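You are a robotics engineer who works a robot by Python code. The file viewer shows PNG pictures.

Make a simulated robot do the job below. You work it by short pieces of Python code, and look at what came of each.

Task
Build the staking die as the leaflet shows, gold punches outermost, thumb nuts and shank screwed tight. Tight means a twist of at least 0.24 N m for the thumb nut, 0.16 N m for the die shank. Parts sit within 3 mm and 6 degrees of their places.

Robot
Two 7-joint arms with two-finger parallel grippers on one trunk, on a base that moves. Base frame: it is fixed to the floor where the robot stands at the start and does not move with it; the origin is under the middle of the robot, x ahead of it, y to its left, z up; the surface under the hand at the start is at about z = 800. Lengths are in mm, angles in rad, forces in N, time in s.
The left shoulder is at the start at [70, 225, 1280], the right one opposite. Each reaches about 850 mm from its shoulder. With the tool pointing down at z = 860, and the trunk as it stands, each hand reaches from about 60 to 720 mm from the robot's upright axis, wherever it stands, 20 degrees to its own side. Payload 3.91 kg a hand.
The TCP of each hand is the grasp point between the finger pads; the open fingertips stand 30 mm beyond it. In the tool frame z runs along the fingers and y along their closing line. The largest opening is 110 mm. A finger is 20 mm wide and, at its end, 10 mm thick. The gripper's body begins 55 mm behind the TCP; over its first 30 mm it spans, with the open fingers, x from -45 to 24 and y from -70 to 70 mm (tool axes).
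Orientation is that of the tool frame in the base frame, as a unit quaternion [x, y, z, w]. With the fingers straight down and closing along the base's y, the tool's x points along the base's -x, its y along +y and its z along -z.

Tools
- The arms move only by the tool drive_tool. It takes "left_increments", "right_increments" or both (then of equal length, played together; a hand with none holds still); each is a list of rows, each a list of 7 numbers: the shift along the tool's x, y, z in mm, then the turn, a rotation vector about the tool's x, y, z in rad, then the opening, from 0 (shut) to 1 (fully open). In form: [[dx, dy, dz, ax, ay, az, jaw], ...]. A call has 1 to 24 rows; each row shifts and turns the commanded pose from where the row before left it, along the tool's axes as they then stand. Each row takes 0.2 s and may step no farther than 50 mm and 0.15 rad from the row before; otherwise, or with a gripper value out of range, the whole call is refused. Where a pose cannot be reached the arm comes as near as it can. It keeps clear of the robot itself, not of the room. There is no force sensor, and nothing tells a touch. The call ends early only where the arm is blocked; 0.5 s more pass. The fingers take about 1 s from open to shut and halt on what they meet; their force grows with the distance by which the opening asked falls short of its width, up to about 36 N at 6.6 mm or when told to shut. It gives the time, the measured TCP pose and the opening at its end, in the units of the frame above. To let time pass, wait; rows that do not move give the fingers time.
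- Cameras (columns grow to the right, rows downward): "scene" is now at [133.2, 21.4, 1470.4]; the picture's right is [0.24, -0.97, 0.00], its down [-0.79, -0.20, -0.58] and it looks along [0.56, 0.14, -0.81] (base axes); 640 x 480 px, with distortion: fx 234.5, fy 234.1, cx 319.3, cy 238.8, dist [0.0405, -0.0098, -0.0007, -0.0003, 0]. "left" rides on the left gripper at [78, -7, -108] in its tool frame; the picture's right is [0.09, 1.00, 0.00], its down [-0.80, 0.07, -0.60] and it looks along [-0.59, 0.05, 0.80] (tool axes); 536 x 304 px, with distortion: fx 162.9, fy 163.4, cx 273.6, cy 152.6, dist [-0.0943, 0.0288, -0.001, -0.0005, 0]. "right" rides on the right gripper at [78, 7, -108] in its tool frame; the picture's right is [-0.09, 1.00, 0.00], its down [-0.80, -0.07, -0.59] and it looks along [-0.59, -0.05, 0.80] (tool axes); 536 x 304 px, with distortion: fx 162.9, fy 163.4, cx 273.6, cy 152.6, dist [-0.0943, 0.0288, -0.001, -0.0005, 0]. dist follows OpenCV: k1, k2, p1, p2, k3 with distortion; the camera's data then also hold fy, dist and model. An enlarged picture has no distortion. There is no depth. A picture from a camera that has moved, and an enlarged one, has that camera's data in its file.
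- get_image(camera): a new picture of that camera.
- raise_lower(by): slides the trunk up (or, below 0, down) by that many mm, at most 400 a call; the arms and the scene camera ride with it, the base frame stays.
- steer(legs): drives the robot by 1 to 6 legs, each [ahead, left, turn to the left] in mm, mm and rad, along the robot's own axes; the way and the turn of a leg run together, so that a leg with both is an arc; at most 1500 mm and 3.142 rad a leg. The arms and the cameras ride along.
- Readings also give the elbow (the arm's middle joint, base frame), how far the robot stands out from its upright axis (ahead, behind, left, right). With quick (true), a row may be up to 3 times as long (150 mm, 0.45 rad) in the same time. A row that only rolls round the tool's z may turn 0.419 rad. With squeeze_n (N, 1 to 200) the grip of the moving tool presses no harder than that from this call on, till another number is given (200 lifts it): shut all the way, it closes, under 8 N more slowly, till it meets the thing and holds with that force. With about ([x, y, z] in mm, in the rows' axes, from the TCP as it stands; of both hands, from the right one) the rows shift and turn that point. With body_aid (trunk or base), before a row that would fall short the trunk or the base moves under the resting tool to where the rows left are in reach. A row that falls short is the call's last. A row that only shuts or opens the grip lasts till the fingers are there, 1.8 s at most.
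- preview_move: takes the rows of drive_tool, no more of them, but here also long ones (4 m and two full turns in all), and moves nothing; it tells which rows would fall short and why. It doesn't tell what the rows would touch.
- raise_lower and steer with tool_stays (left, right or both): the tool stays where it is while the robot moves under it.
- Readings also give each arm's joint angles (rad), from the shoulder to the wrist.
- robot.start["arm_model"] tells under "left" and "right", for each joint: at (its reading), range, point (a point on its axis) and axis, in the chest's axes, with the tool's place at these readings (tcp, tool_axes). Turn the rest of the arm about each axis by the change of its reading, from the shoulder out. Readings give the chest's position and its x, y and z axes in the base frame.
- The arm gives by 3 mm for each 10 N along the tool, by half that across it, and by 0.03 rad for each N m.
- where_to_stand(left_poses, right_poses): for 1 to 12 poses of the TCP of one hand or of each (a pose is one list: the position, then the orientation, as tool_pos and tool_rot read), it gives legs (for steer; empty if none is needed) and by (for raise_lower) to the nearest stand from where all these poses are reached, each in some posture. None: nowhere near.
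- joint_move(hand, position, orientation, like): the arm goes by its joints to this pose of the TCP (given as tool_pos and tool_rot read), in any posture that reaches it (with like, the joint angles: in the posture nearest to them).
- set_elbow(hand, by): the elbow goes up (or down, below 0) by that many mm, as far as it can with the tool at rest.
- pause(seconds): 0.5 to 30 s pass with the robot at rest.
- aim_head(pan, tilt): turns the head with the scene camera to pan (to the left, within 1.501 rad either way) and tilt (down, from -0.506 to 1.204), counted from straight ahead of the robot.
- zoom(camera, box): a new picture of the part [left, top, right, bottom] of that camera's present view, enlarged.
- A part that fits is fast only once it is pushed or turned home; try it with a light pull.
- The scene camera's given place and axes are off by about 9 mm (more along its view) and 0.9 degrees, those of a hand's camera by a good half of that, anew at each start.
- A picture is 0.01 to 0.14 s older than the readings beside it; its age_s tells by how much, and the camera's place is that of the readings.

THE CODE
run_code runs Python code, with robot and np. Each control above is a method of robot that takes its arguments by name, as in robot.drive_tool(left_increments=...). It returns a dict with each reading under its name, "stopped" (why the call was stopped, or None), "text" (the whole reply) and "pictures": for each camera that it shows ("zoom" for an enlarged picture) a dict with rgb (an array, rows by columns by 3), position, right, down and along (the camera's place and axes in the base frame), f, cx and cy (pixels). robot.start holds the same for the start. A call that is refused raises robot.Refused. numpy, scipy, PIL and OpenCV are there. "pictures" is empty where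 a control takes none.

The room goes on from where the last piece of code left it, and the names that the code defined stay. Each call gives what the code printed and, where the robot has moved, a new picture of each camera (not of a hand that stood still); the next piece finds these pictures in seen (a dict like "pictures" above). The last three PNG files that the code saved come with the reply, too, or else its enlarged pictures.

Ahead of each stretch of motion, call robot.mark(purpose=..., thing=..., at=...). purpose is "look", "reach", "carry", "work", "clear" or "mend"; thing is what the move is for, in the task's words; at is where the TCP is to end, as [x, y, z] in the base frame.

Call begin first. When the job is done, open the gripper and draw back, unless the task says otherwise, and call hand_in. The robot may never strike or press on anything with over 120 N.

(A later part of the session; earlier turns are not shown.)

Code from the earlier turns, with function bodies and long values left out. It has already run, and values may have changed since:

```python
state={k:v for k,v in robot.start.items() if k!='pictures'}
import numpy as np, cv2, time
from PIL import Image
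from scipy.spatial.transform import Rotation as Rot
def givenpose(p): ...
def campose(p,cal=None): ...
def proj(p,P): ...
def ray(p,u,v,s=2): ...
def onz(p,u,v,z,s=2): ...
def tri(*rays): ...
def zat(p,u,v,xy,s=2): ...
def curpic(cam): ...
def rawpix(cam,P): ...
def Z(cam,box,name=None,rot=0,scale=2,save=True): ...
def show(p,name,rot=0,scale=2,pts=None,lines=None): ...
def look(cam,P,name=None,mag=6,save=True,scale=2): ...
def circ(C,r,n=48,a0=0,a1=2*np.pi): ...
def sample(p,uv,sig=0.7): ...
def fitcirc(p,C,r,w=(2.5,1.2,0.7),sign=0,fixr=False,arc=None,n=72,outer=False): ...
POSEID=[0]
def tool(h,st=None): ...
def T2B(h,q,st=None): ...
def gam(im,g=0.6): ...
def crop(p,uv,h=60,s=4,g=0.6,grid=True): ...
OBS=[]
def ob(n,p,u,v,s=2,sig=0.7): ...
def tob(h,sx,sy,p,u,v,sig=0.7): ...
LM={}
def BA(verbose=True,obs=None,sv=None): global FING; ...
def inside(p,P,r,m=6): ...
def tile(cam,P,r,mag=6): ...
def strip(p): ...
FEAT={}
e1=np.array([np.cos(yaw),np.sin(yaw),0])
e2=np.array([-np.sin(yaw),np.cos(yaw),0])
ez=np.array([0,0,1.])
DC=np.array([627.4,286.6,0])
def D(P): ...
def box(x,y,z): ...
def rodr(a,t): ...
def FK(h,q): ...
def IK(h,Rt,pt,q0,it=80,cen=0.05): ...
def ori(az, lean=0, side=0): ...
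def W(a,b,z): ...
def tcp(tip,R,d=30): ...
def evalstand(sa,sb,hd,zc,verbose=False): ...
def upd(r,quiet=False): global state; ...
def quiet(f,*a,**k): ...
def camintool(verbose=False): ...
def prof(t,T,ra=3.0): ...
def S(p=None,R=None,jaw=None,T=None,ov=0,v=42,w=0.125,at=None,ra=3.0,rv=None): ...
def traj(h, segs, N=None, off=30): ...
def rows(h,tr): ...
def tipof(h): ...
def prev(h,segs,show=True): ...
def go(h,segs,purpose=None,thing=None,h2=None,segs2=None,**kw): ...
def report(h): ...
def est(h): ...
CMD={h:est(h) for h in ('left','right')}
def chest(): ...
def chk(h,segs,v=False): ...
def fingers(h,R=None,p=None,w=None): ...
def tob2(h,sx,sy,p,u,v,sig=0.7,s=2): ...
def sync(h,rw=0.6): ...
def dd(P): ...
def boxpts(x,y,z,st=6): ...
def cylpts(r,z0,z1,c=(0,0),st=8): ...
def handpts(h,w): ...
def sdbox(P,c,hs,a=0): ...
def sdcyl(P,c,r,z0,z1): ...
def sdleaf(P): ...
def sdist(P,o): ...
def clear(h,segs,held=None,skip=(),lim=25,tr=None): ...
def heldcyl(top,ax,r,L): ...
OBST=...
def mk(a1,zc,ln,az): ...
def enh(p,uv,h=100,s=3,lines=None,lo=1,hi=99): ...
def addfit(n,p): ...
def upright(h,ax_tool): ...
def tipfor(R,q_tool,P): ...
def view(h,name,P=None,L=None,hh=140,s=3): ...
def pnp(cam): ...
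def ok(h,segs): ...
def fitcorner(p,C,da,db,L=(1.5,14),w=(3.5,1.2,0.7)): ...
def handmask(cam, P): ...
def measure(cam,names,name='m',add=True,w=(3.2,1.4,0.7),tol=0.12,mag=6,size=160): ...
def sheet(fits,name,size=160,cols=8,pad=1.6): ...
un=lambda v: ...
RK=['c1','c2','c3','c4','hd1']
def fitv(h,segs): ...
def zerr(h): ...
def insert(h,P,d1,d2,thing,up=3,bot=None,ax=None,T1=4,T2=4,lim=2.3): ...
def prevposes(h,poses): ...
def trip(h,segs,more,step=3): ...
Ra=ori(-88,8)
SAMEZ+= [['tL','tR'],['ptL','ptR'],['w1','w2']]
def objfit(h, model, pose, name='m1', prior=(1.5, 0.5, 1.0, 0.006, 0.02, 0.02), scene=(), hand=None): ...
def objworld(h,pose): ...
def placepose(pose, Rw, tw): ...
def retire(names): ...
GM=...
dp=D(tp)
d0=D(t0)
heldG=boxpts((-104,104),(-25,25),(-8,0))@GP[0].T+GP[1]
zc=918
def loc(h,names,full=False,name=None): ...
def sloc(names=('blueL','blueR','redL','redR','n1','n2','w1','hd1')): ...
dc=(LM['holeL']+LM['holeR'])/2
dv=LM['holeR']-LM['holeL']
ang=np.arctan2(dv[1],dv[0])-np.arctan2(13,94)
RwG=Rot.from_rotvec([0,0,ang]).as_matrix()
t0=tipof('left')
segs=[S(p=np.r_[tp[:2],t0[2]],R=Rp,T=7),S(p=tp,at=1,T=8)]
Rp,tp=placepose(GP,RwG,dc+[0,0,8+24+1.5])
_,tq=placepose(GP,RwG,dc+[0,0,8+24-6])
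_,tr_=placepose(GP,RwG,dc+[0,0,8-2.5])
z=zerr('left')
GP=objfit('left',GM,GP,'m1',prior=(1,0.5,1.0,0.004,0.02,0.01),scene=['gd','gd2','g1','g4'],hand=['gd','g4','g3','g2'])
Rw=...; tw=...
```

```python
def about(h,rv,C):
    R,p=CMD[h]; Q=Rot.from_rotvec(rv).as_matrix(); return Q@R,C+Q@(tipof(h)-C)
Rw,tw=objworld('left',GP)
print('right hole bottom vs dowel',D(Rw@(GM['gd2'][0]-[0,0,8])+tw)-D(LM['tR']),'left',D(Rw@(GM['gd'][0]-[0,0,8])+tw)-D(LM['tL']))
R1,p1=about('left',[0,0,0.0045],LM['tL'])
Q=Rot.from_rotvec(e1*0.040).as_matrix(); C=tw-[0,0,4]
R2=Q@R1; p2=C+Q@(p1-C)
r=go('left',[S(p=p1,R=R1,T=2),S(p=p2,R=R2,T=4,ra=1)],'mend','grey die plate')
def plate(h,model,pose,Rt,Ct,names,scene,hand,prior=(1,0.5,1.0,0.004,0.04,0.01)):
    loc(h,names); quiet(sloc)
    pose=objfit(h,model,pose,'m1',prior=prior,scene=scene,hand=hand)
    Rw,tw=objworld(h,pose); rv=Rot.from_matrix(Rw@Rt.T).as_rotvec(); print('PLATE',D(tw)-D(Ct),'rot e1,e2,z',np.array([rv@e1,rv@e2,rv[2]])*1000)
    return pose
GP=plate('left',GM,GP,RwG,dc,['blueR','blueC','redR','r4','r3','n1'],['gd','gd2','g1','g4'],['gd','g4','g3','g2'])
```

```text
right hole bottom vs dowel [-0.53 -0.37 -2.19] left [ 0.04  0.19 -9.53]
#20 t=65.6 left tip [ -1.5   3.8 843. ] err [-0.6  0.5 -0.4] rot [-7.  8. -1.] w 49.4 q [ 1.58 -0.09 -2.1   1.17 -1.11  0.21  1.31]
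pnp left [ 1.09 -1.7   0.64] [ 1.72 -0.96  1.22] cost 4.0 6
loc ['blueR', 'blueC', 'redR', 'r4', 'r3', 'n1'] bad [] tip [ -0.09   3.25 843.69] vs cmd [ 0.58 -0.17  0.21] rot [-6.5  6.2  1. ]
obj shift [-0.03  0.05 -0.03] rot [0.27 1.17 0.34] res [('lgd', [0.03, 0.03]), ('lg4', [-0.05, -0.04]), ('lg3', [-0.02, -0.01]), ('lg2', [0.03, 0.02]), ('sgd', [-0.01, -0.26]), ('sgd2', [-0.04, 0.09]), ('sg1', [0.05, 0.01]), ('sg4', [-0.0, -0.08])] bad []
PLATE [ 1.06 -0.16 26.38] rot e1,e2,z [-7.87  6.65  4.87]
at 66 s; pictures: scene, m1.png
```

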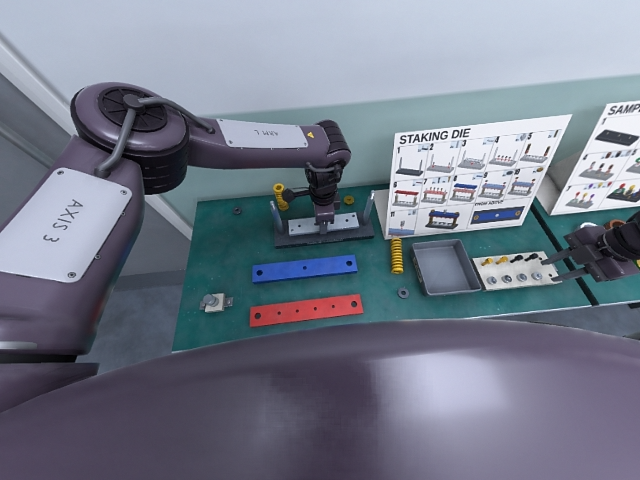

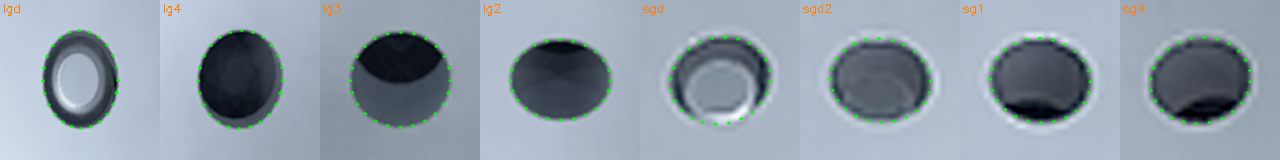

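```python
F=measure('scene',['bFL','bFR'],None,add=False)
sync('left',1.0)
Rp,tp=placepose(GP,RwG,dc+[0,0,25]+0.15*e1); _,tq=placepose(GP,RwG,dc+[0,0,16]+0.15*e1)
r=go('left',[S(p=tp,R=Rp,T=2),S(p=tq,T=4,ra=1)],'carry','grey die plate')
GP=plate('left',GM,GP,RwG,dc,['blueR','blueC','redR','r4','r3','n1'],[],['gd','g4','g3','g2'][1:])
b=look('scene',W(0,0,830),'s_die',mag=6,scale=1.6)
```

```text
s bFL     [-46.49 151.75 821.46] d [0.05 0.09] r 6.00 med 0.17 
s bFR     [ -46.76 -151.77  821.63] d [ 0.13 -0.07] r 6.00 med 0.13 
#21 t=67.4 left tip [ -1.7   4.2 834.1] err [-0.7  0.8  0.8] rot [-1.  1.  1.] w 49.4 q [ 1.57 -0.11 -2.12  1.15 -1.1   0.2   1.32]
pnp left [ 0.6  -1.4  -0.04] [-0.58 -0.19 -1.17] cost 2.1 5
loc ['blueC', 'redR', 'r4', 'r3', 'n1'] bad [] tip [ -1.73   3.43 833.41] vs cmd [-0.77 -0.01  0.07] rot [ 2.3 -0.   3.2]
obj shift [ 0.02 -0.07  0.01] rot [ 0.   -2.01 -1.23] res [('lg4', [-0.01, -0.0]), ('lg3', [0.01, 0.0]), ('lg2', [-0.01, -0.0])] bad []
PLATE [-0.68 -0.04 16.08] rot e1,e2,z [ 0.24 -0.39  2.02]
at 67 s; pictures: scene, left, m1.png, s_die.png
```

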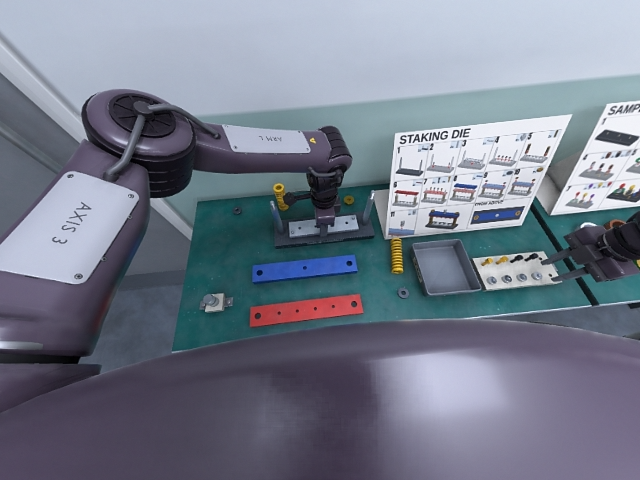

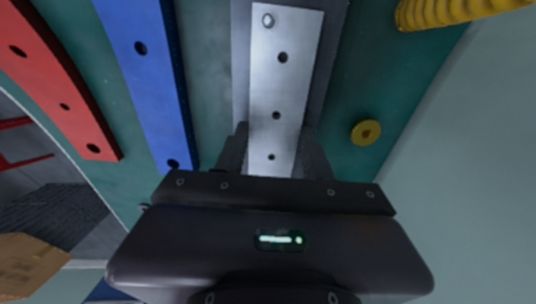

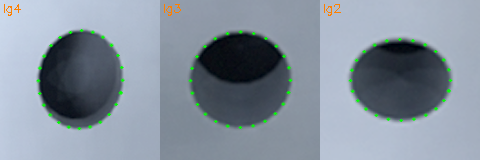

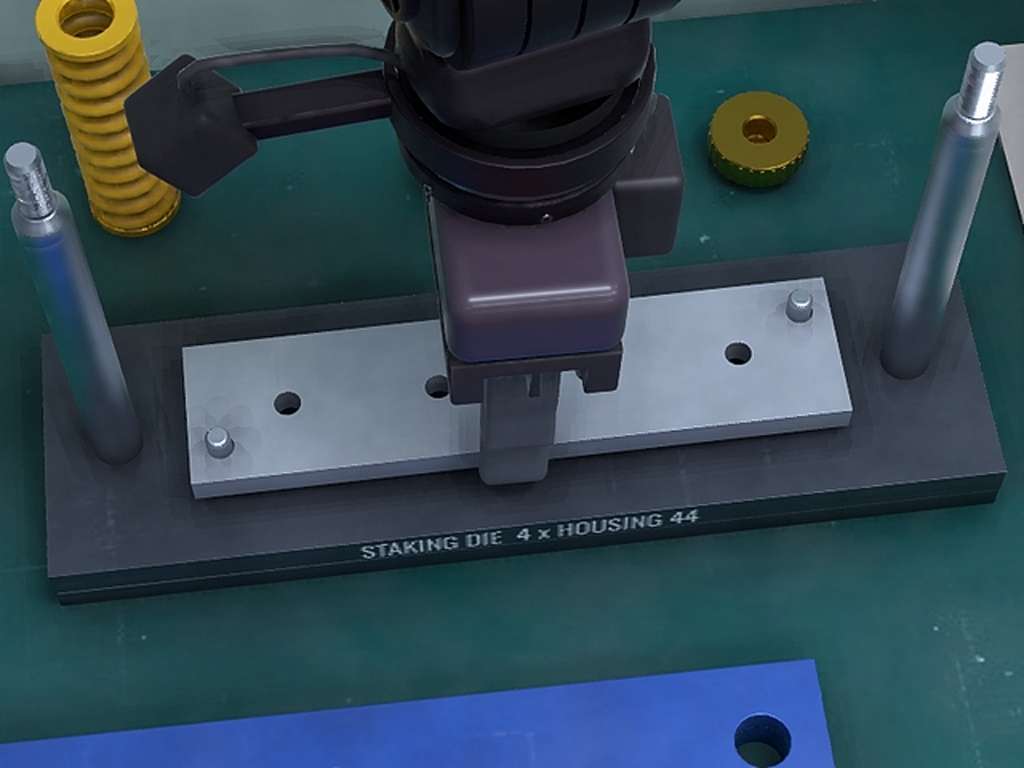

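```python
r=go('left',[S(p=tipof('left')+[0,0,-10.5]+0.2*e1,T=4,ra=1)],'carry','grey die plate')
GP=plate('left',GM,GP,RwG,dc,['blueR','blueC','redR','r4','r3','n1'],['g1','g4'],['g4','g3','g2'])
t0=tipof('left'); d0=D(t0); zc=935
segs=[S(p=t0+[0,0,2.5],T=1),S(jaw=66,T=1),S(p=t0+[0,0,zc-t0[2]],T=8,ra=2),S(p=W(-110,d0[1],zc),at=4,T=7),S(R=ori(90,0),at=4,T=4),S(p=W(-110,290,zc),at=9,T=14),S(R=ori(175,6),at=10,T=13,ra=1.5),S(jaw=48,at=10,T=8),S(p=W(-70,290,960),at=18,T=6)]
print(fitv('left',segs)); chk('left',segs); clear('left',segs,lim=45)
```

```text
#22 t=68.4 left tip [ -2.6   3.9 826.9] err [-1.8  0.4  4.1] rot [0. 3. 2.] w 49.4 q [ 1.55 -0.12 -2.13  1.13 -1.09  0.2   1.3 ]
pnp left [ 1.37 -0.44 -0.52] [ 1.72 -0.13 -0.6 ] cost 2.3 5
loc ['blueC', 'redR', 'r4', 'r3', 'n1'] bad [] tip [ -0.83   3.26 827.33] vs cmd [-0.07 -0.18  4.49] rot [2.2 0.7 4. ]
obj shift [ 0.    0.06 -0.07] rot [0.   1.07 0.6 ] res [('lg4', [0.0, 0.01]), ('lg3', [-0.01, -0.02]), ('lg2', [0.01, 0.01]), ('sg1', [0.03, 0.05]), ('sg4', [-0.03, -0.07])] bad []
PLATE [ 0.28 -0.21  9.92] rot e1,e2,z [1.33 0.34 3.35]
(24, np.float64(32.9), np.float64(0.129))
[0.29, 0.3, 0.3, 0.31, 0.32, 0.33, 0.35, 0.37, 0.38, 0.4, 0.42, 0.42, 0.42, 0.41, 0.39, 0.38, 0.35, 0.33, 0.3, 0.27, 0.25, 0.23, 0.22, 0.22] [ 1.94  1.04 -2.1   2.09 -1.24 -0.02  2.49]
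clearance [(1.9, 'finger', 'base', 1), (17.5, 'cam', 'postL', 4), (21.9, 'finger', 'table', 1)]
at 68 s; pictures: scene, left, m1.png
```

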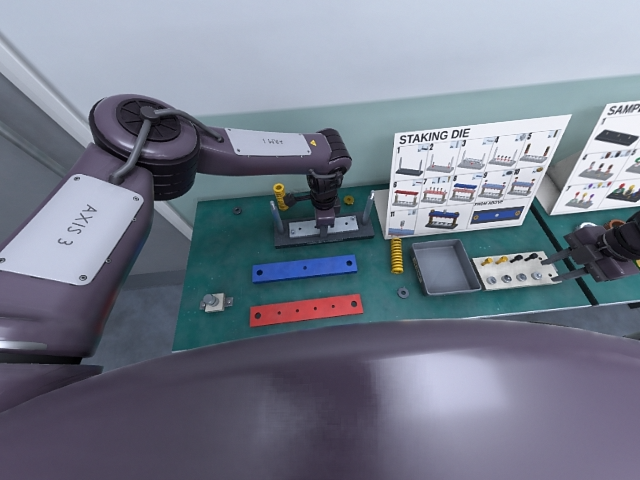

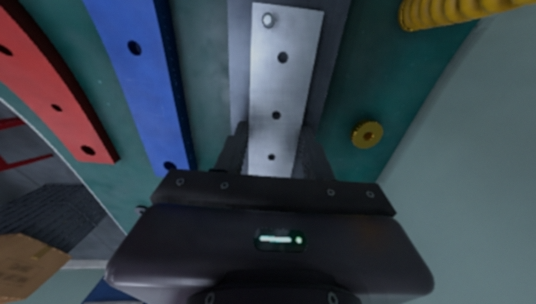

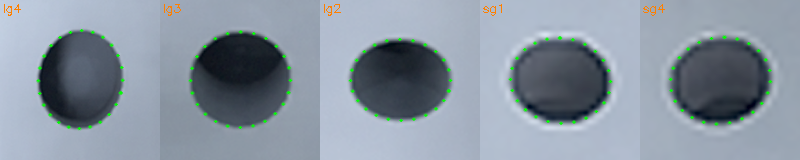

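```python
Rw,tw=objworld('left',GP)
b=look('scene',W(0,0,830),'s22',save=False)
ims=[]
for sx in (-1,1):
    c=Rw@np.array([104*sx,-25,0])+tw
    L=[np.linspace(c,c-Rw[:,0]*sx*15,6),np.linspace(c,c-Rw[:,0]*sx*15,6)-[0,0,(tw-dc)[2]]]
    ims.append(enh(b,proj(b,c),36,8,L))
Image.fromarray(np.hstack(ims)).save('f.png')
```

```text
at 68 s; pictures: f.png
```

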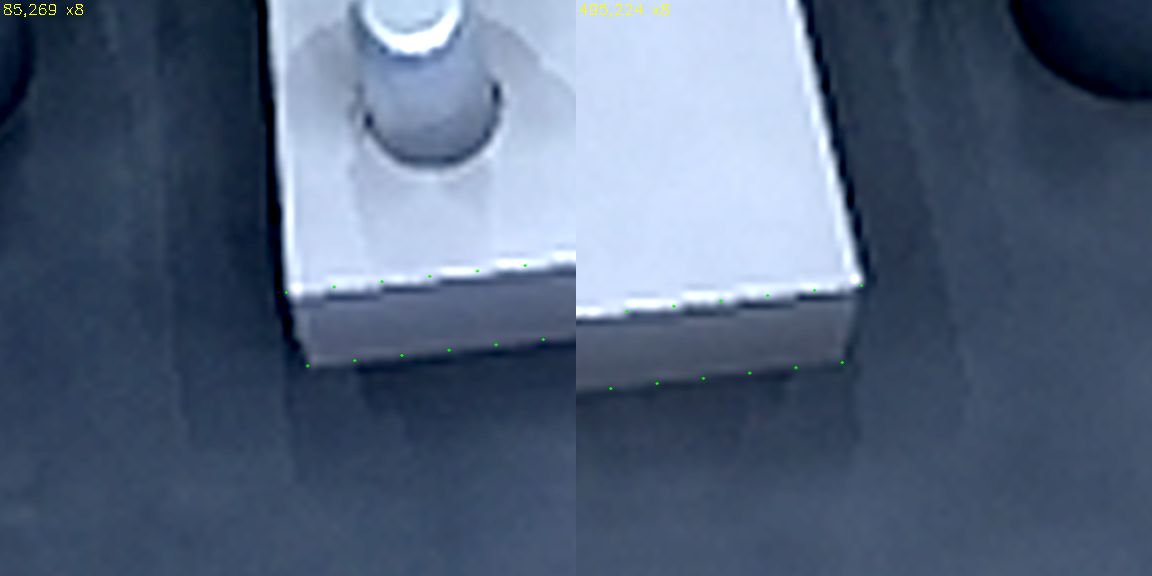

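```python
ZT=799.8
for n in ('g1','g2','g3','g4'): LM['G'+n[1]]=Rw@GM[n][0]+tw; FEAT['G'+n[1]]=dict(r=4.21,outer=True,sign=1)
for n,sx,sy in (('GcFL',-1,-1),('GcFR',1,-1),('GcBL',-1,1),('GcBR',1,1)):
    LM[n]=Rw@np.array([104*sx,25*sy,0])+tw; FEAT[n]=dict(r=6,da=-sx*Rw[:,0],db=-sy*Rw[:,1],sig=0.5)
GN=['G1','G2','G3','G4']; GC=['GcFL','GcFR','GcBL','GcBR']; SAMEZ+=[GN+GC]
OBST['grey']=('b',(-1,0,826.5),(25,104,5)); OBST['table']=('f',lambda P:np.maximum.reduce([P[:,2]-800,-302-P[:,0],P[:,1]-410]))
segs[0]=S(p=t0+[0,0,4.4],T=1)
r=go('left',ok('left',segs),'clear','grey die plate')
sloc(); F=measure('scene',GN+GC,'m1',w=(1.8,1.0,0.7))
for f in F:
    if f['ok']: LM[f['n']]=f['C']
R,p=loc('right',RK)
a4=LM['a4']; a=look('right',a4,'r23_a',save=False)
show(a,'r23_a',lines=fingers('right')+[circ(a4,2.3),circ(a4-[0,0,6],11),circ(np.r_[a4[:2],LM['c2'][2]],11)])
```

```text
#23 t=74.5 left tip [-70.4 289.3 960.8] err [-0.4 -0.9  0.8] rot [ 7.  3. -4.] w 47.4 q [ 1.86  1.05 -1.98  2.1  -1.3  -0.05  2.5 ]
pnp scene [-0.22 -0.11  0.  ] [ 0.19 -0.28 -0.27] cost 0.3 8
s G1      [ -1.48 -71.35 831.25] d [-0.45  0.88] r 4.21 med 0.06 
s G2      [ -1.66 -23.34 831.31] d [-0.47  0.9 ] r 4.21 med 0.06 
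s G3      [ -1.86  24.67 831.38] d [-0.49  0.91] r 4.20 med 0.06 
s G4      [ -2.06  72.61 831.44] d [-0.52  0.85] r 4.22 med 0.06 
s GcFL    [-27.25 104.51 831.49] d [-0.59  0.84] r 6.00 med 0.14 
s GcFR    [ -26.45 -103.42  831.21] d [-0.54  0.91] r 6.00 med 0.13 
s GcBL    [ 22.87 104.68 831.47] d [-0.48  0.83] r 6.00 med 0.11 
s GcBR    [  23.61 -103.31  831.2 ] d [-0.47  0.83] r 6.00 med 0.13 
pnp right [-1.21  0.73  0.59] [2.87 2.12 1.83] cost 3.2 4
loc ['c2', 'c3', 'hd1', 'hd2'] bad [] tip [-223.   -550.27  858.22] vs cmd [-0.62 -3.5  -2.95] rot [ 4.7  4.5 -2.1]
at 75 s; pictures: scene, left, m1.png, r23_a.png
```

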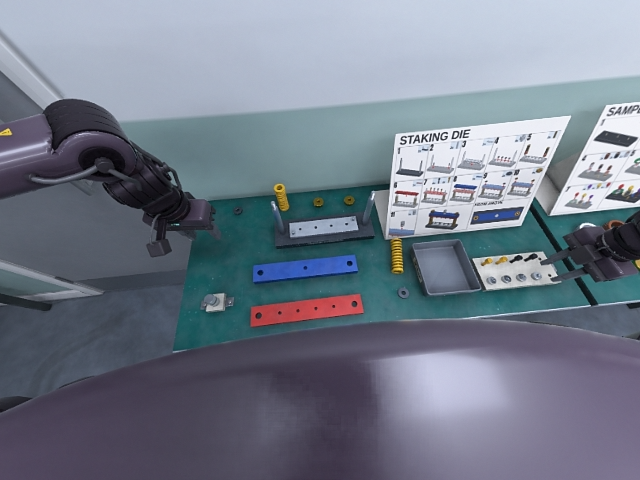

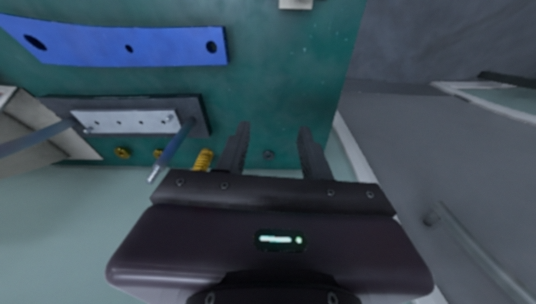

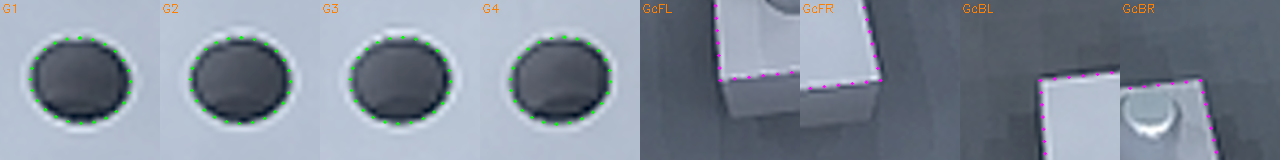

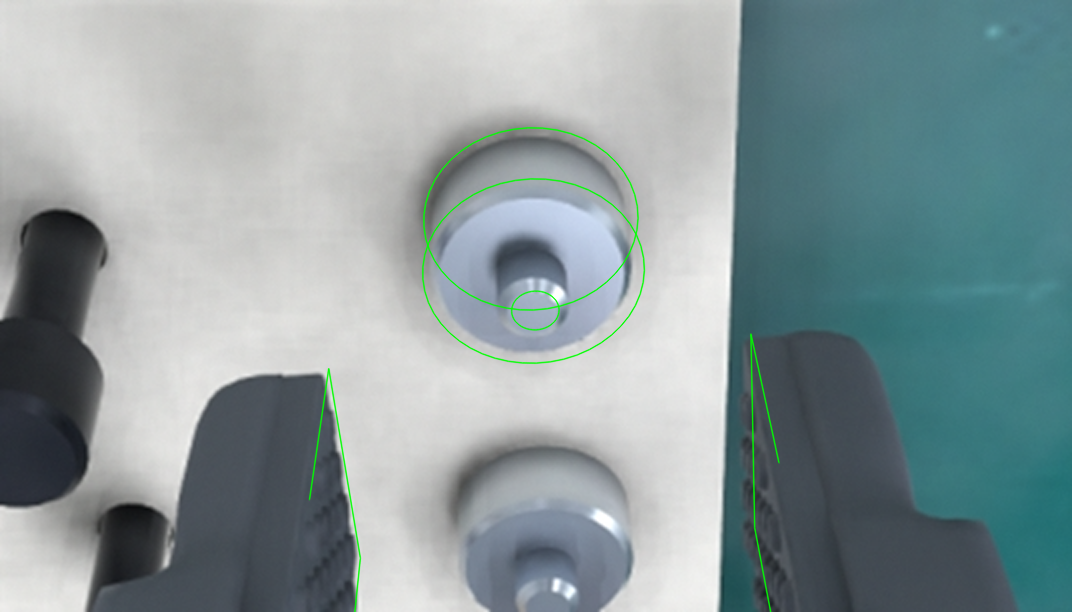

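```python
retire(['tL','tR'])
F=measure('scene',['bFL','bFR'],None)
quiet(loc,'left',GN+['blueL','blueC','blueR','GcFL','GcFR','GcBR','n2','w2','bFL'])
camintool(); t=time.time(); BA(1); print(time.time()-t)
for n in GN+['a4','c2','holeL']: print(n,D(LM[n]))
R,p=est('right'); a4=LM['a4']; zr=LM['c2'][2]
show('r23_a','r23_a',lines=fingers('right')+[circ(a4,2.3),circ(np.r_[a4[:2],zr+9],9.3),circ(np.r_[a4[:2],zr],10)])
```

```text
s bFL     [-46.43 151.84 821.46] d [0.11 0.18] r 6.00 med 0.17 
s bFR     [ -46.74 -151.76  821.63] d [ 0.15 -0.06] r 6.00 med 0.12 
cost 105.1 n 403 FING [ 9.72  0.92 30.02]
scene [-7.07 -3.01  1.69] [ 0.73 -1.32  0.03] sd [0.5  0.55 0.52] [0.06 0.06 0.05]
left [-1.23  0.91 -8.23] [-0.2  -0.02 -0.54] sd [0.18 0.25 0.31] [0.06 0.05 0.04]
right [-2.94 -6.1  -8.59] [0.45 0.18 0.27] sd [0.17 0.25 0.3 ] [0.06 0.05 0.04]
('left', 22) [ 0.78  0.48 -0.97] [ 1.28 -0.17 -0.24] rms 0.12 5
('left', 23) [ 1.16  0.06 -0.19] [-1.25  0.67  1.51] rms 0.17 12
('right', 23) [-0.68  0.8   0.49] [2.8  1.22 1.49] rms 0.11 4
('scene', 22) [ 0.04  0.04 -0.02] [ 0.06  0.02 -0.09] rms 0.05 7
('scene', 23) [-0.04  0.05 -0.02] [-0.09 -0.   -0.2 ] rms 0.2 17
outl []
3.04251766204834
G1 [ -1.59 -71.17 831.55]
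G2 [ -1.71 -23.14 831.54]
G3 [ -1.96  24.86 831.55]
G4 [ -2.16  72.87 831.53]
a4 [-222.42 -547.02  832.93]
c2 [-153.69 -607.87  817.59]
holeL [-14.52  94.16 821.56]
at 75 s; pictures: r23_a.png
```

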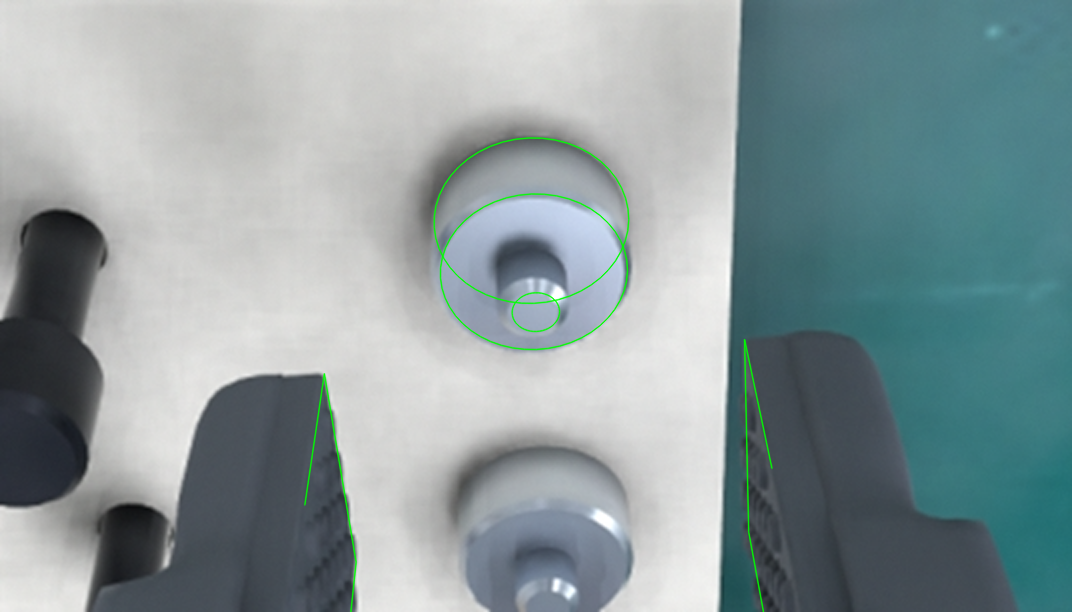

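```python
sync('right',1.0); zr=LM['c2'][2]
def grab(h,P,R,jaw,thing,T=5):
    return go(h,[S(p=P+[0,0,8],R=R,T=T-1,jaw=jaw,ra=2),S(p=P,T=3,ov=1,ra=1),S(jaw=0,T=1)],'reach',thing)
r=grab('right',np.r_[a4[:2],zr+2.7],Ra,30,'anvil')
R,p=loc('right',RK)
def anvil_overlay(h,base,ax,name,extra=[]):
    a=look(h,base+ax*3,name,save=False)
    L=[circ(base+ax*15.4,2.3,12),circ(base+ax*9.3,9.2,32),circ(base,10,32)]+extra
    Image.fromarray(enh(a,proj(a,base+ax*3),140,2.5 if 0 else 3,L)).save(name+'.png'); return a
base=np.r_[a4[:2],zr]
HELD=dict(base=R.T@(base-p),ax=R.T@ez); print(HELD)
a=anvil_overlay('right',base,ez,'r24_a')
```

```text
#24 t=77.3 right tip [-221.7 -547.6  821.7] err [ 0.7 -0.4  1.4] rot [-4. -1.  6.] w 18.5 q [ 1.31  1.69 -1.91  1.44 -1.01  0.23 -0.27]
pnp right [ 0.05 -0.71  0.82] [-0.54 -0.76  0.15] cost 1.0 4
loc ['c2', 'c3', 'hd1', 'hd2'] bad [] tip [-221.56 -547.09  821.99] vs cmd [ 0.86 -0.06  1.7 ] rot [-6.  -3.5  5.8]
{'base': array([ 0.48,  0.87, 34.37]), 'ax': array([-0.13, -0.  , -0.99])}
at 77 s; pictures: scene, right, r24_a.png
```

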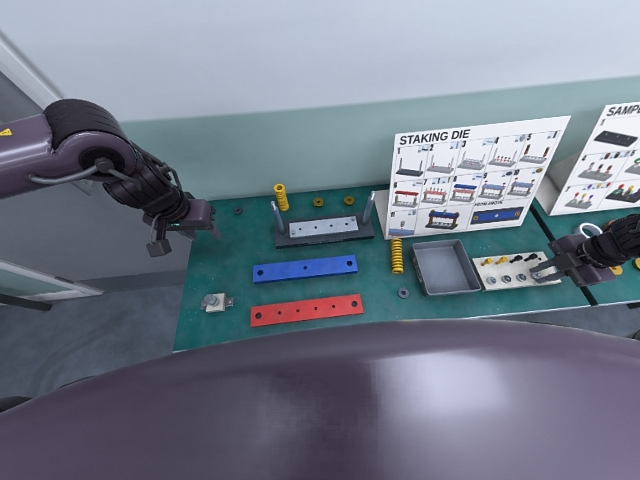

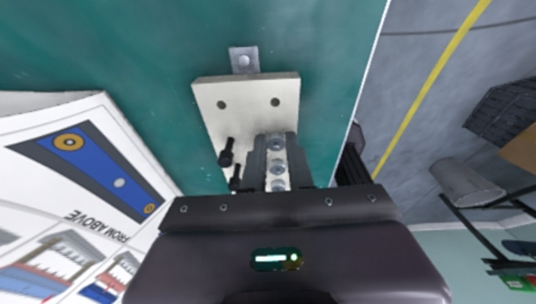

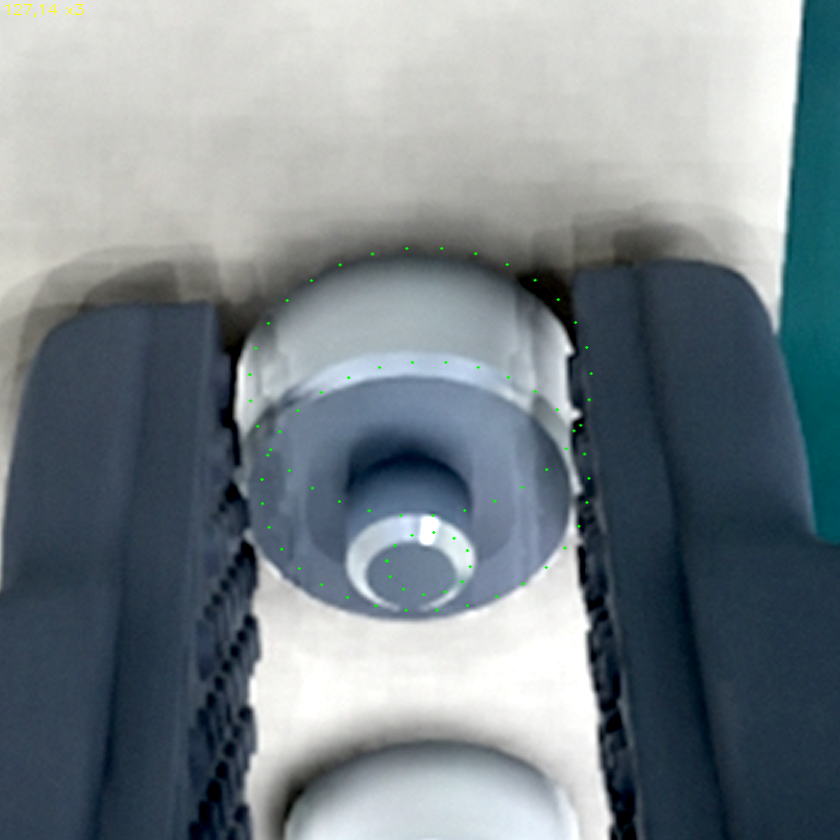

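```python
Fs=[]
for pic,zz in (('r23_a',9.3),('r24_a',9.3),('r24_a',10.3)):
    f=fitcirc(pic,np.r_[a4[:2],zr+zz],9.0,w=(1.6,0.6,0.4)); f['name']=pic; Fs.append(f); print(pic,zz,D(f['C'])-D(a4),round(f['r'],3),round(f['med'],3))
    f=fitcirc(pic,np.r_[f['C'][:2],zr+zz+6.05],2.45,w=(0.6,0.4,0.3)); f['name']=pic; Fs.append(f); print('   pin',D(f['C'])-D(a4),round(f['r'],3),round(f['med'],3))
sheet(Fs,'m1',size=220,pad=1.3)
```

```text
r23_a 9.3 [ 0.25  0.2  -6.04] 9.211 0.023
   pin [0.43 0.34 0.01] 2.652 0.094
r24_a 9.3 [ 0.86  0.83 -6.04] 9.144 0.05
   pin [1.01 0.8  0.01] 2.454 0.025
r24_a 10.3 [ 0.85 -0.04 -5.04] 9.07 0.052
   pin [1.02 0.16 1.01] 2.625 0.078
at 77 s; pictures: m1.png
```

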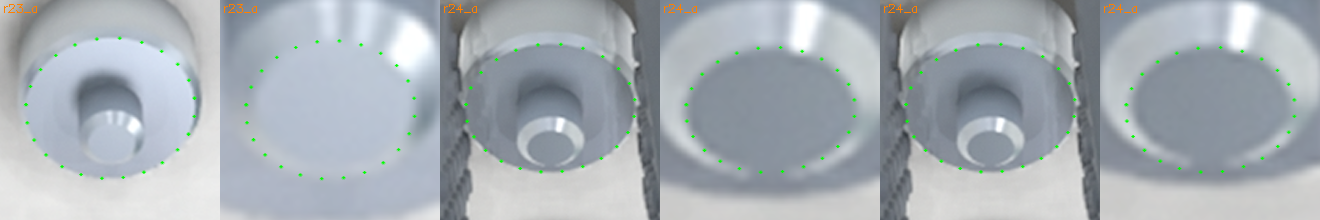

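```python
def anvil_in_hand(h,pic,xy,z0,dz=0.35):
    R,p=est(h)
    f=fitcirc(pic,np.r_[xy[:2],z0+9.3+dz],9.1,w=(1.8,0.7,0.4))
    ax=R.T@ez; ax[1]=0; ax=un(ax); top=R.T@(f['C']-p); print('anvil top in tool',top,'r',round(f['r'],2),'med',round(f['med'],3),'shift',(D(f['C'])-D(np.r_[xy[:2],0]))[:2])
    return dict(top=top,ax=ax,base=top-9.3*ax,bot=top-17.3*ax)
HELD=anvil_in_hand('right','r24_a',a4,zr)
def ha(): return np.vstack([heldcyl(HELD['top'],HELD['ax'],10,9.3),heldcyl(HELD['base'],HELD['ax'],4,8)])
retire(['a4']); OBST.pop('a4'); sync('right',0.5)
def carry_from_rack(h,tg,Ru,thing,held,zc=945,mid=-240,lift=30,amid=-95,run=True,Rmid=None,zin=None):
    t0=tipof(h); d0=D(t0); dg=D(tg); R0=CMD[h][0]
    Rmid=Ru if Rmid is None else Rmid
    n=int(np.ceil(abs(mid-d0[1])/28))+3
    s1=[S(p=t0+[0,0,lift],T=4,ra=2),S(p=t0+[0,0,zc-t0[2]],at=3,T=7),S(p=W(amid,d0[1],zc),at=4,T=min(9,n)),S(p=W(amid,mid,zc),at=5,T=n),S(R=Rmid,at=5,T=n,ra=1.5)]
    print(fitv(h,s1)); clear(h,s1,held,lim=30,skip=('rack','table'))
    if not run: chk(h,s1); return s1
    go(h,ok(h,s1),'carry',thing)
    n=int(np.ceil(abs(dg[1]-mid)/30))+3
    s2=[S(p=W(amid,dg[1],zc),T=n),S(R=Ru,at=0,T=n,ra=1.5),S(p=np.r_[tg[:2],zc],at=n-4,T=7),S(p=tg,at=n-5,T=9)]
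    print(fitv(h,s2)); clear(h,s2,held,lim=30)
    return s2
Ru=upright('right',HELD['ax']); tg=tipfor(Ru,HELD['bot'],LM['G4']+[0,0,9])-2*e2
s1=carry_from_rack('right',tg,Ru,'anvil',ha(),run=False)
trip('right',s1,[(Ru,W(-95,0,945)),(Ru,tg),(Ru,tg-[0,0,20])])
```

```text
anvil top in tool [-1.29 -0.03 24.88] r 9.12 med 0.053 shift [0.85 0.53]
(19, np.float64(36.9), np.float64(0.0))
clearance [(13.4, 'finger', 'p4', 1), (18.4, 'held', 'a3', 2), (20.1, 'finger', 'a3', 2), (27.8, 'held', 'p4', 5), (29.7, 'finger', 'p3', 1)]
[0.45, 0.42, 0.4, 0.39, 0.36, 0.3, 0.23, 0.17, 0.1, 0.03, -11.37, -15.03, -5.53, 0.01, 0.04, 0.08, 0.12, 0.16, 0.19] [ 1.82  1.22 -1.99  2.04 -1.28  0.09  0.77]
10 every row is in reach
at 77 s; pictures: scene
```

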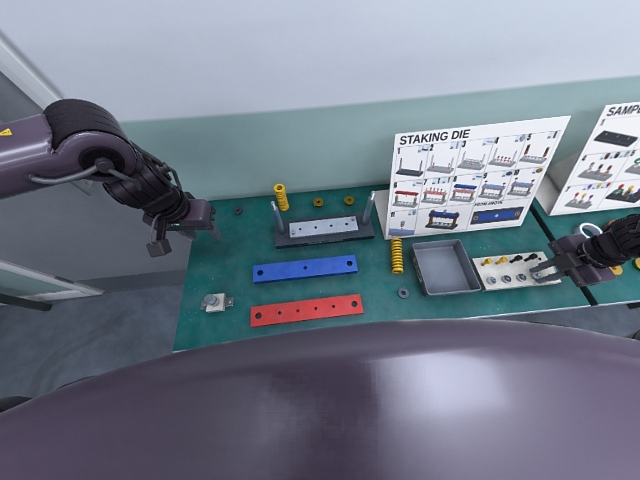

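```python
def fwd(R,deg): return Rot.from_rotvec(-np.radians(deg)*e2).as_matrix()@R
def chk2(h,segs):
    Rb,pb=chest(); q=np.array(state[h+'_joint angles']); mgs=[]; dq=0
    for R,p,j in traj(h,segs):
        qn,err,mg,P=IK(h,Rb.T@R,Rb.T@(p-pb),q,it=20,cen=0.02); mgs.append(mg if err<2 else -err); dq=max(dq,np.abs(qn-q)[:6].max()); q=qn
    return round(min(mgs),2),int(np.argmin(mgs)),round(dq,2),q
def out_of_rack(h,Rmid,zlow,zc,amid,mid,tilt,lift=30):
    t0=tipof(h); d0=D(t0); R0=CMD[h][0]; n=int(np.ceil(abs(mid-d0[1])/28))+3
    return [S(p=t0+[0,0,lift],T=4,ra=2),S(p=t0+[0,0,zlow-t0[2]],at=3,T=5),S(p=W(amid,d0[1],zlow),at=4,T=9),S(p=W(amid,mid,zlow),at=6,T=n),S(p=W(amid,mid,zc),at=n-1,T=7),S(R=fwd(R0,tilt),at=3,T=6),S(R=fwd(Rmid,tilt),at=7,T=n-1,ra=1.5)]
for zlow,amid,tilt in [(895,-95,0),(895,-70,0),(895,-95,12),(895,-70,12),(910,-70,15),(910,-60,20)]:
    s=out_of_rack('right',Ru,zlow,930,amid,-240,tilt); print(zlow,amid,tilt,chk2('right',s),fitv('right',s))
clear('right',s,ha(),lim=40,skip=('rack','table'))
```

```text
895 -95 0 (np.float64(0.12), 17, np.float64(0.08), array([ 1.56,  1.23, -1.74,  2.01, -1.33,  0.02,  0.73])) (20, np.float64(35.0), np.float64(0.0))
895 -70 0 (np.float64(0.13), 10, np.float64(0.08), array([ 1.65,  1.16, -1.84,  1.92, -1.29,  0.06,  0.71])) (20, np.float64(37.7), np.float64(0.0))
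895 -95 12 (np.float64(0.25), 19, np.float64(0.07), array([ 1.23,  1.4 , -1.42,  2.19, -1.21, -0.2 ,  0.68])) (20, np.float64(35.0), np.float64(0.058))
895 -70 12 (np.float64(0.25), 19, np.float64(0.07), array([ 1.3 ,  1.33, -1.48,  2.1 , -1.22, -0.18,  0.67])) (20, np.float64(37.7), np.float64(0.058))
910 -70 15 (np.float64(0.3), 19, np.float64(0.07), array([ 1.23,  1.37, -1.42,  2.14, -1.17, -0.23,  0.65])) (20, np.float64(37.7), np.float64(0.073))
910 -60 20 (np.float64(0.34), 19, np.float64(0.08), array([ 1.21,  1.4 , -1.44,  2.17, -1.06, -0.29,  0.6 ])) (20, np.float64(38.8), np.float64(0.097))
clearance [(13.4, 'finger', 'p4', 1), (18.4, 'held', 'a3', 2), (20.1, 'finger', 'a3', 2), (27.8, 'held', 'p4', 5), (29.7, 'finger', 'p3', 1)]
at 77 s; pictures: none, as the robot has not moved
```

```python
def into_die(h,tg,Ru,zc,amid):
    d0=D(tipof(h)); dg=D(tg); n=max(int(np.ceil(abs(dg[1]-d0[1])/30))+3,6)
    return [S(p=W(amid,dg[1],zc),T=n),S(R=Ru,at=0,T=n,ra=1.5),S(p=np.r_[tg[:2],zc],at=n-4,T=7),S(p=tg,at=n-4,T=8)]
s1=out_of_rack('right',Ru,905,925,-80,-240,10)
trip('right',s1,[(Ru,W(-80,40,925)),(Ru,tg),(Ru,tg-[0,0,20])])
clear('right',s1,ha(),lim=40,skip=('rack','table'))
go('right',ok('right',s1),'carry','anvil')
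s2=into_die('right',tg,Ru,925,-80); print(fitv('right',s2)); clear('right',s2,ha(),lim=40)
```

```text
10 every row is in reach
clearance [(13.4, 'finger', 'p4', 1), (18.4, 'held', 'a3', 2), (20.1, 'finger', 'a3', 2), (27.8, 'held', 'p4', 5), (29.7, 'finger', 'p3', 1)]
#25 t=81.8 right tip [ -81.  -238.3  925.9] err [-0.9  1.7  0.9] rot [-1.  2.  4.] w 18.5 q [ 1.47  1.34 -1.7   2.11 -1.17 -0.15  0.67]
(18, np.float64(28.5), np.float64(0.014))
clearance [(9.0, 'held', 'grey', 18), (12.7, 'held', 'dowL', 18), (13.4, 'finger', 'dowL', 18), (14.9, 'body', 'postL', 15), (19.5, 'held', 'base', 18), (19.7, 'finger', 'grey', 18), (30.2, 'finger', 'base', 18), (38.6, 'finger', 'postL', 15), (38.8, 'held', 'postL', 18)]
at 82 s; pictures: scene, right
```

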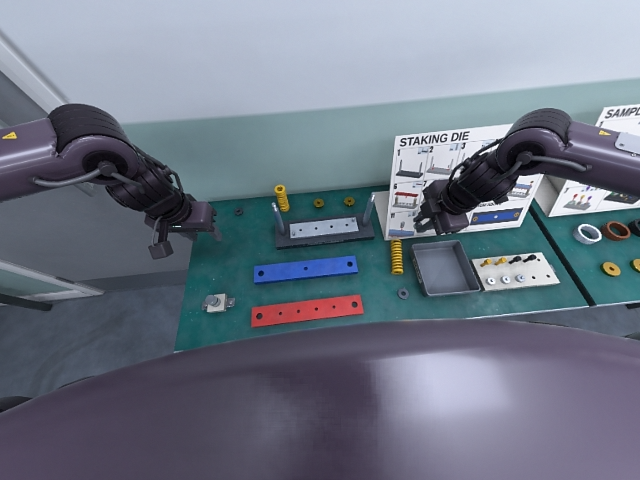

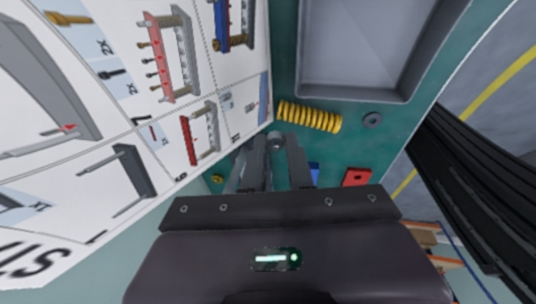

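```python
LM['ha4']=np.r_[LM[[k for k in LM if k.startswith('a4_')][0]][:2],zr]; FEAT['ha4']=dict(r=4.35,outer=True)
quiet(loc,'right',['w1','redR','r4','n2','bFR']); quiet(sloc)
F=measure('scene',['ha4'],None); LM['ha4']=F[0]['C']; RK.append('ha4'); SAMEZ[3].append('ha4')
look('right',W(-120,-203,816),'r25_spr',mag=4.5,save=False); look('scene',W(-120,-203,816),'s25_spr',save=False)
R,p=est('right'); b=look('scene',R@HELD['base']+p,'s25_a',save=False)
ax=R@HELD['ax']; bs=R@HELD['base']+p
im0=enh(b,proj(b,bs),42,8,[circ(bs,10,24),circ(bs-8*ax,3,12)])
go('right',ok('right',s2),'carry','anvil')
DL=['G4','GcFL','GcBL','blueL','blueC','redL','r1','n1','bFL']
R,p=loc('right',DL,name='m1'); ax=R@HELD['ax']; bs=R@HELD['base']+p
print('stem end',D(R@HELD['bot']+p)-D(LM['G4']),D(DC+ax*1000))
a=look('right',bs,'r26_a',save=False)
quiet(loc,'left',['G1','G2','blueL','blueC','blueR','GcFL','GcFR','w2','bFL']); c=look('left',bs,'l26_a',save=False)
L=[circ(bs+9.3*ax,9.1,32),circ(bs,10,32),circ(bs-8*ax,3,12),circ(LM['G4'],4.2,16)]
Image.fromarray(np.hstack([enh(a,proj(a,bs)-[0,20],112,3,L),enh(c,proj(c,bs),56,6,L),im0])).save('f.png')
```

```text
s ha4     [-222.2  -547.34  817.59] d [ 0.22 -0.32] r 4.36 med 0.06 
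#26 t=86.3 right tip [ -3.5  71.1 852.6] err [-1.4  0.8 -0. ] rot [-1. -0.  3.] w 18.5 q [ 1.44  0.16 -1.84  1.31 -1.13 -0.    1.11]
pnp right [-0.46 -0.31 -0.25] [-1.22 -1.74 -0.26] cost 1.3 5
loc ['G4', 'blueC', 'redL', 'r1', 'n1'] bad [] tip [ -3.67  72.13 852.62] vs cmd [-1.5   1.85  0.04] rot [-2.5 -4.5  0.5]
stem end [-1.45 -0.18  9.04] [ -4.02   3.14 999.99]
at 86 s; pictures: scene, right, m1.png
```

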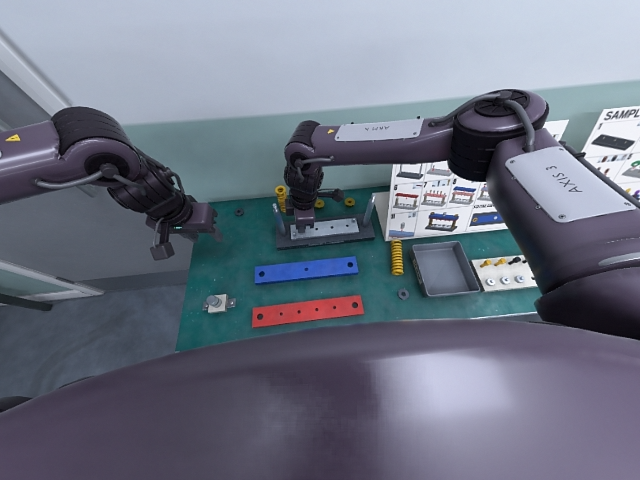

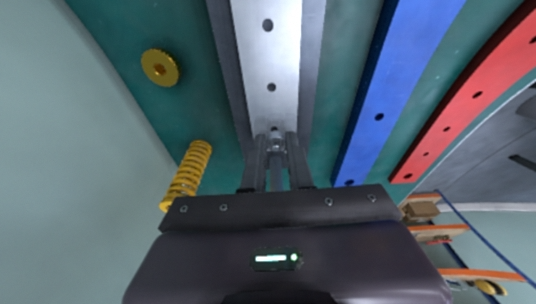

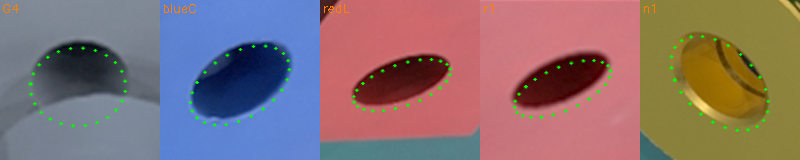

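```python
OBS[:]=[o for o in OBS if not(o['n']=='G4' and o['p']['view']==('right',POSEID[0]))]
_sheet=sheet
def sheet(fits,name,**k):
    G=[]
    for f in fits:
        g=dict(f); C=onz(f['p'],f['uv'][0],f['uv'][1],f['C'][2],s=1)
        if 'L' in f: g['L']=[l+C-f['C'] for l in f['L']]
        g['C']=C; G.append(g)
    _sheet(G,name,**k)
R,p=loc('right',['G2','G3']); ax=R@HELD['ax']; bs=R@HELD['base']+p
print('stem end',D(R@HELD['bot']+p)-D(LM['G4']),D(DC+ax*1000))
L=[circ(bs+9.3*ax,9.1,32),circ(bs,10,32),circ(bs-8*ax,3,12),circ(LM['G4'],4.2,16)]
Image.fromarray(np.hstack([enh(a,proj(a,bs)-[0,10],112,3,L),enh(c,proj(c,bs),56,6,L)])).save('f.png')
Image.fromarray(im0).save('f2.png')
```

```text
pnp right [-0.29 -0.29 -0.27] [-1.36 -1.33 -0.08] cost 1.5 6
loc ['G2', 'G3'] bad [] tip [ -3.57  72.11 852.59] vs cmd [-1.4   1.84  0.01] rot [-2.6 -4.   0.7]
stem end [-1.36 -0.2   9.01] [ -3.59   3.22 999.99]
at 86 s; pictures: f.png, f2.png
```

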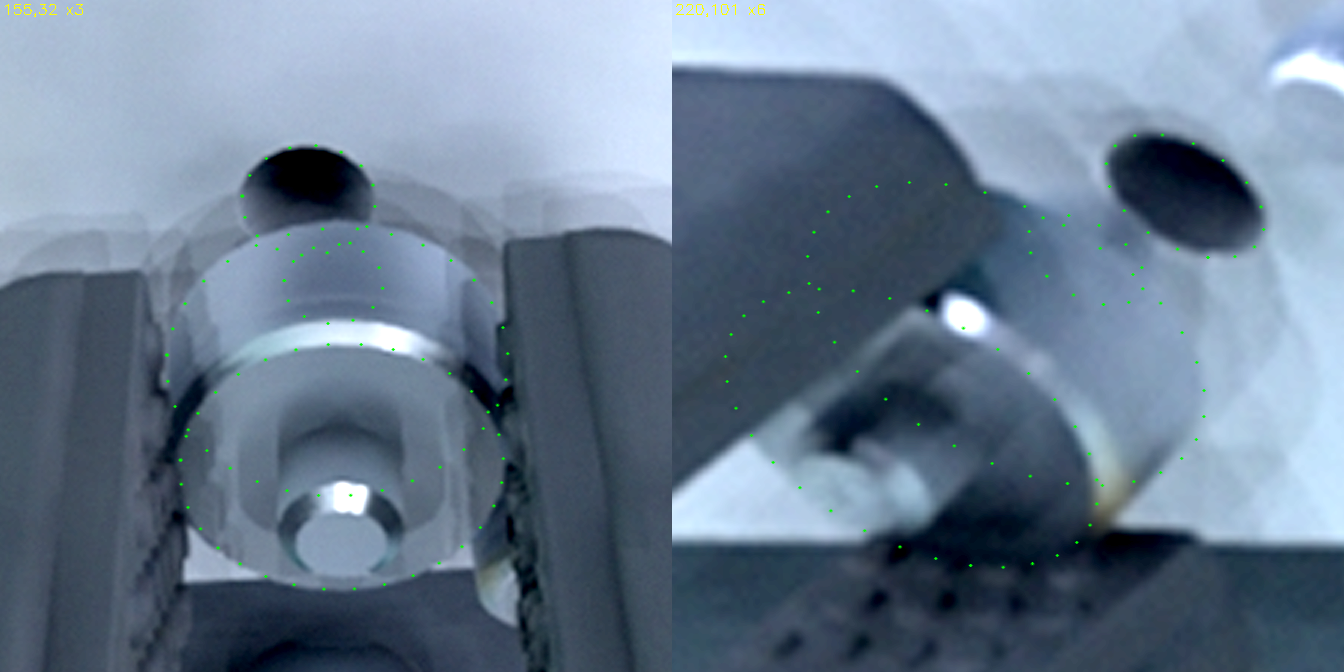

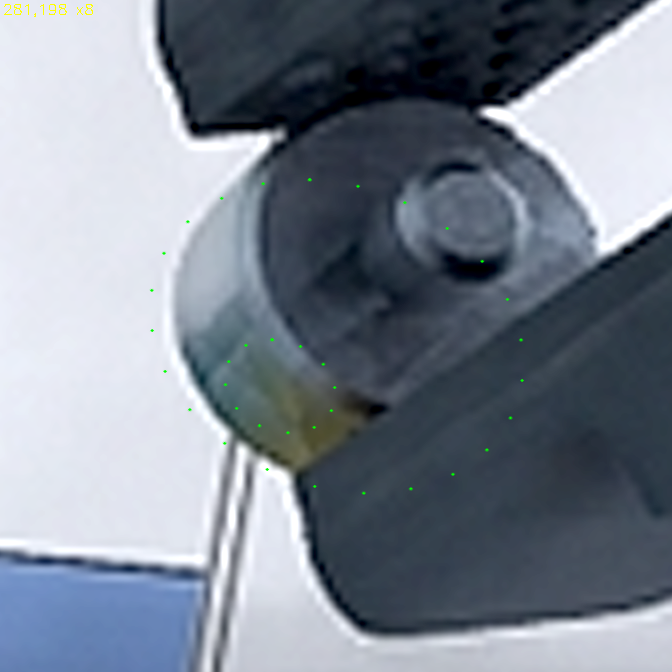

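```python
G=LM['G4']
okk=insert('right',G,4.5,None,'anvil',up=2.5,T1=3)
def check_anvil(h,G,names):
    R,p=loc(h,names); bs=R@HELD['base']+p; ax=R@HELD['ax']
    a=look(h,bs,'ra',save=False)
    f=fitcirc(a,R@HELD['top']+p,9.1,w=(1.5,0.7,0.4))
    print('base vs hole',D(bs)-D(G),'top shift in hand',(D(f['C'])-D(R@HELD['top']+p))[:2],'r',round(f['r'],2))
    Image.fromarray(enh(a,proj(a,bs)+[0,10],112,2,[circ(bs+9.3*ax,9.1,32),circ(bs,10,32),circ(bs+15.4*ax,2.45,12)])).save('f.png')
    return D(bs)-D(G),(D(f['C'])-D(R@HELD['top']+p))[:2]
d,sft=check_anvil('right',G,['G2','G3','blueC','redL','r1','n1'])
if okk and d[2]<5 and np.abs(sft).max()<0.6:
    go('right',[S(p=tipof('right')-[0,0,6.5],T=3,ra=1)],'work','anvil')
    d,sft=check_anvil('right',G,['G2','G3','blueC','redL','r1','n1'])
```

```text
#27 t=87.9 right tip [ -3.4  71.2 839.6] err [-1.2 -1.   0.5] rot [-1. -0.  2.] w 18.5 q [ 1.41  0.15 -1.85  1.28 -1.11 -0.01  1.1 ]
zerr 0.24
pnp right [ 0.2  -0.84 -0.37] [ 0.21 -0.77  1.3 ] cost 1.2 6
loc ['G2', 'G3', 'blueC', 'redL', 'r1', 'n1'] bad [] tip [ -2.34  72.24 838.71] vs cmd [-0.17 -0.04 -0.37] rot [-1.3 -3.9  0.8]
base vs hole [-0.16 -0.04  3.13] top shift in hand [ 0.04 -0.04] r 9.12
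#28 t=88.7 right tip [ -2.1  72.7 836.9] err [-0.1  0.4  4.3] rot [ 1. -4.  1.] w 18.5 q [ 1.4   0.15 -1.86  1.27 -1.1  -0.01  1.09]
pnp right [ 0.46 -0.8   0.5 ] [-1.27 -1.37  0.77] cost 2.2 6
loc ['G2', 'G3', 'blueC', 'redL', 'r1', 'n1'] bad [] tip [ -1.71  72.3  836.13] vs cmd [0.46 0.03 3.55] rot [ 0.5 -5.8  0.7]
base vs hole [0.48 0.03 0.55] top shift in hand [0.04 0.03] r 9.15
at 89 s; pictures: scene, right, f.png
```

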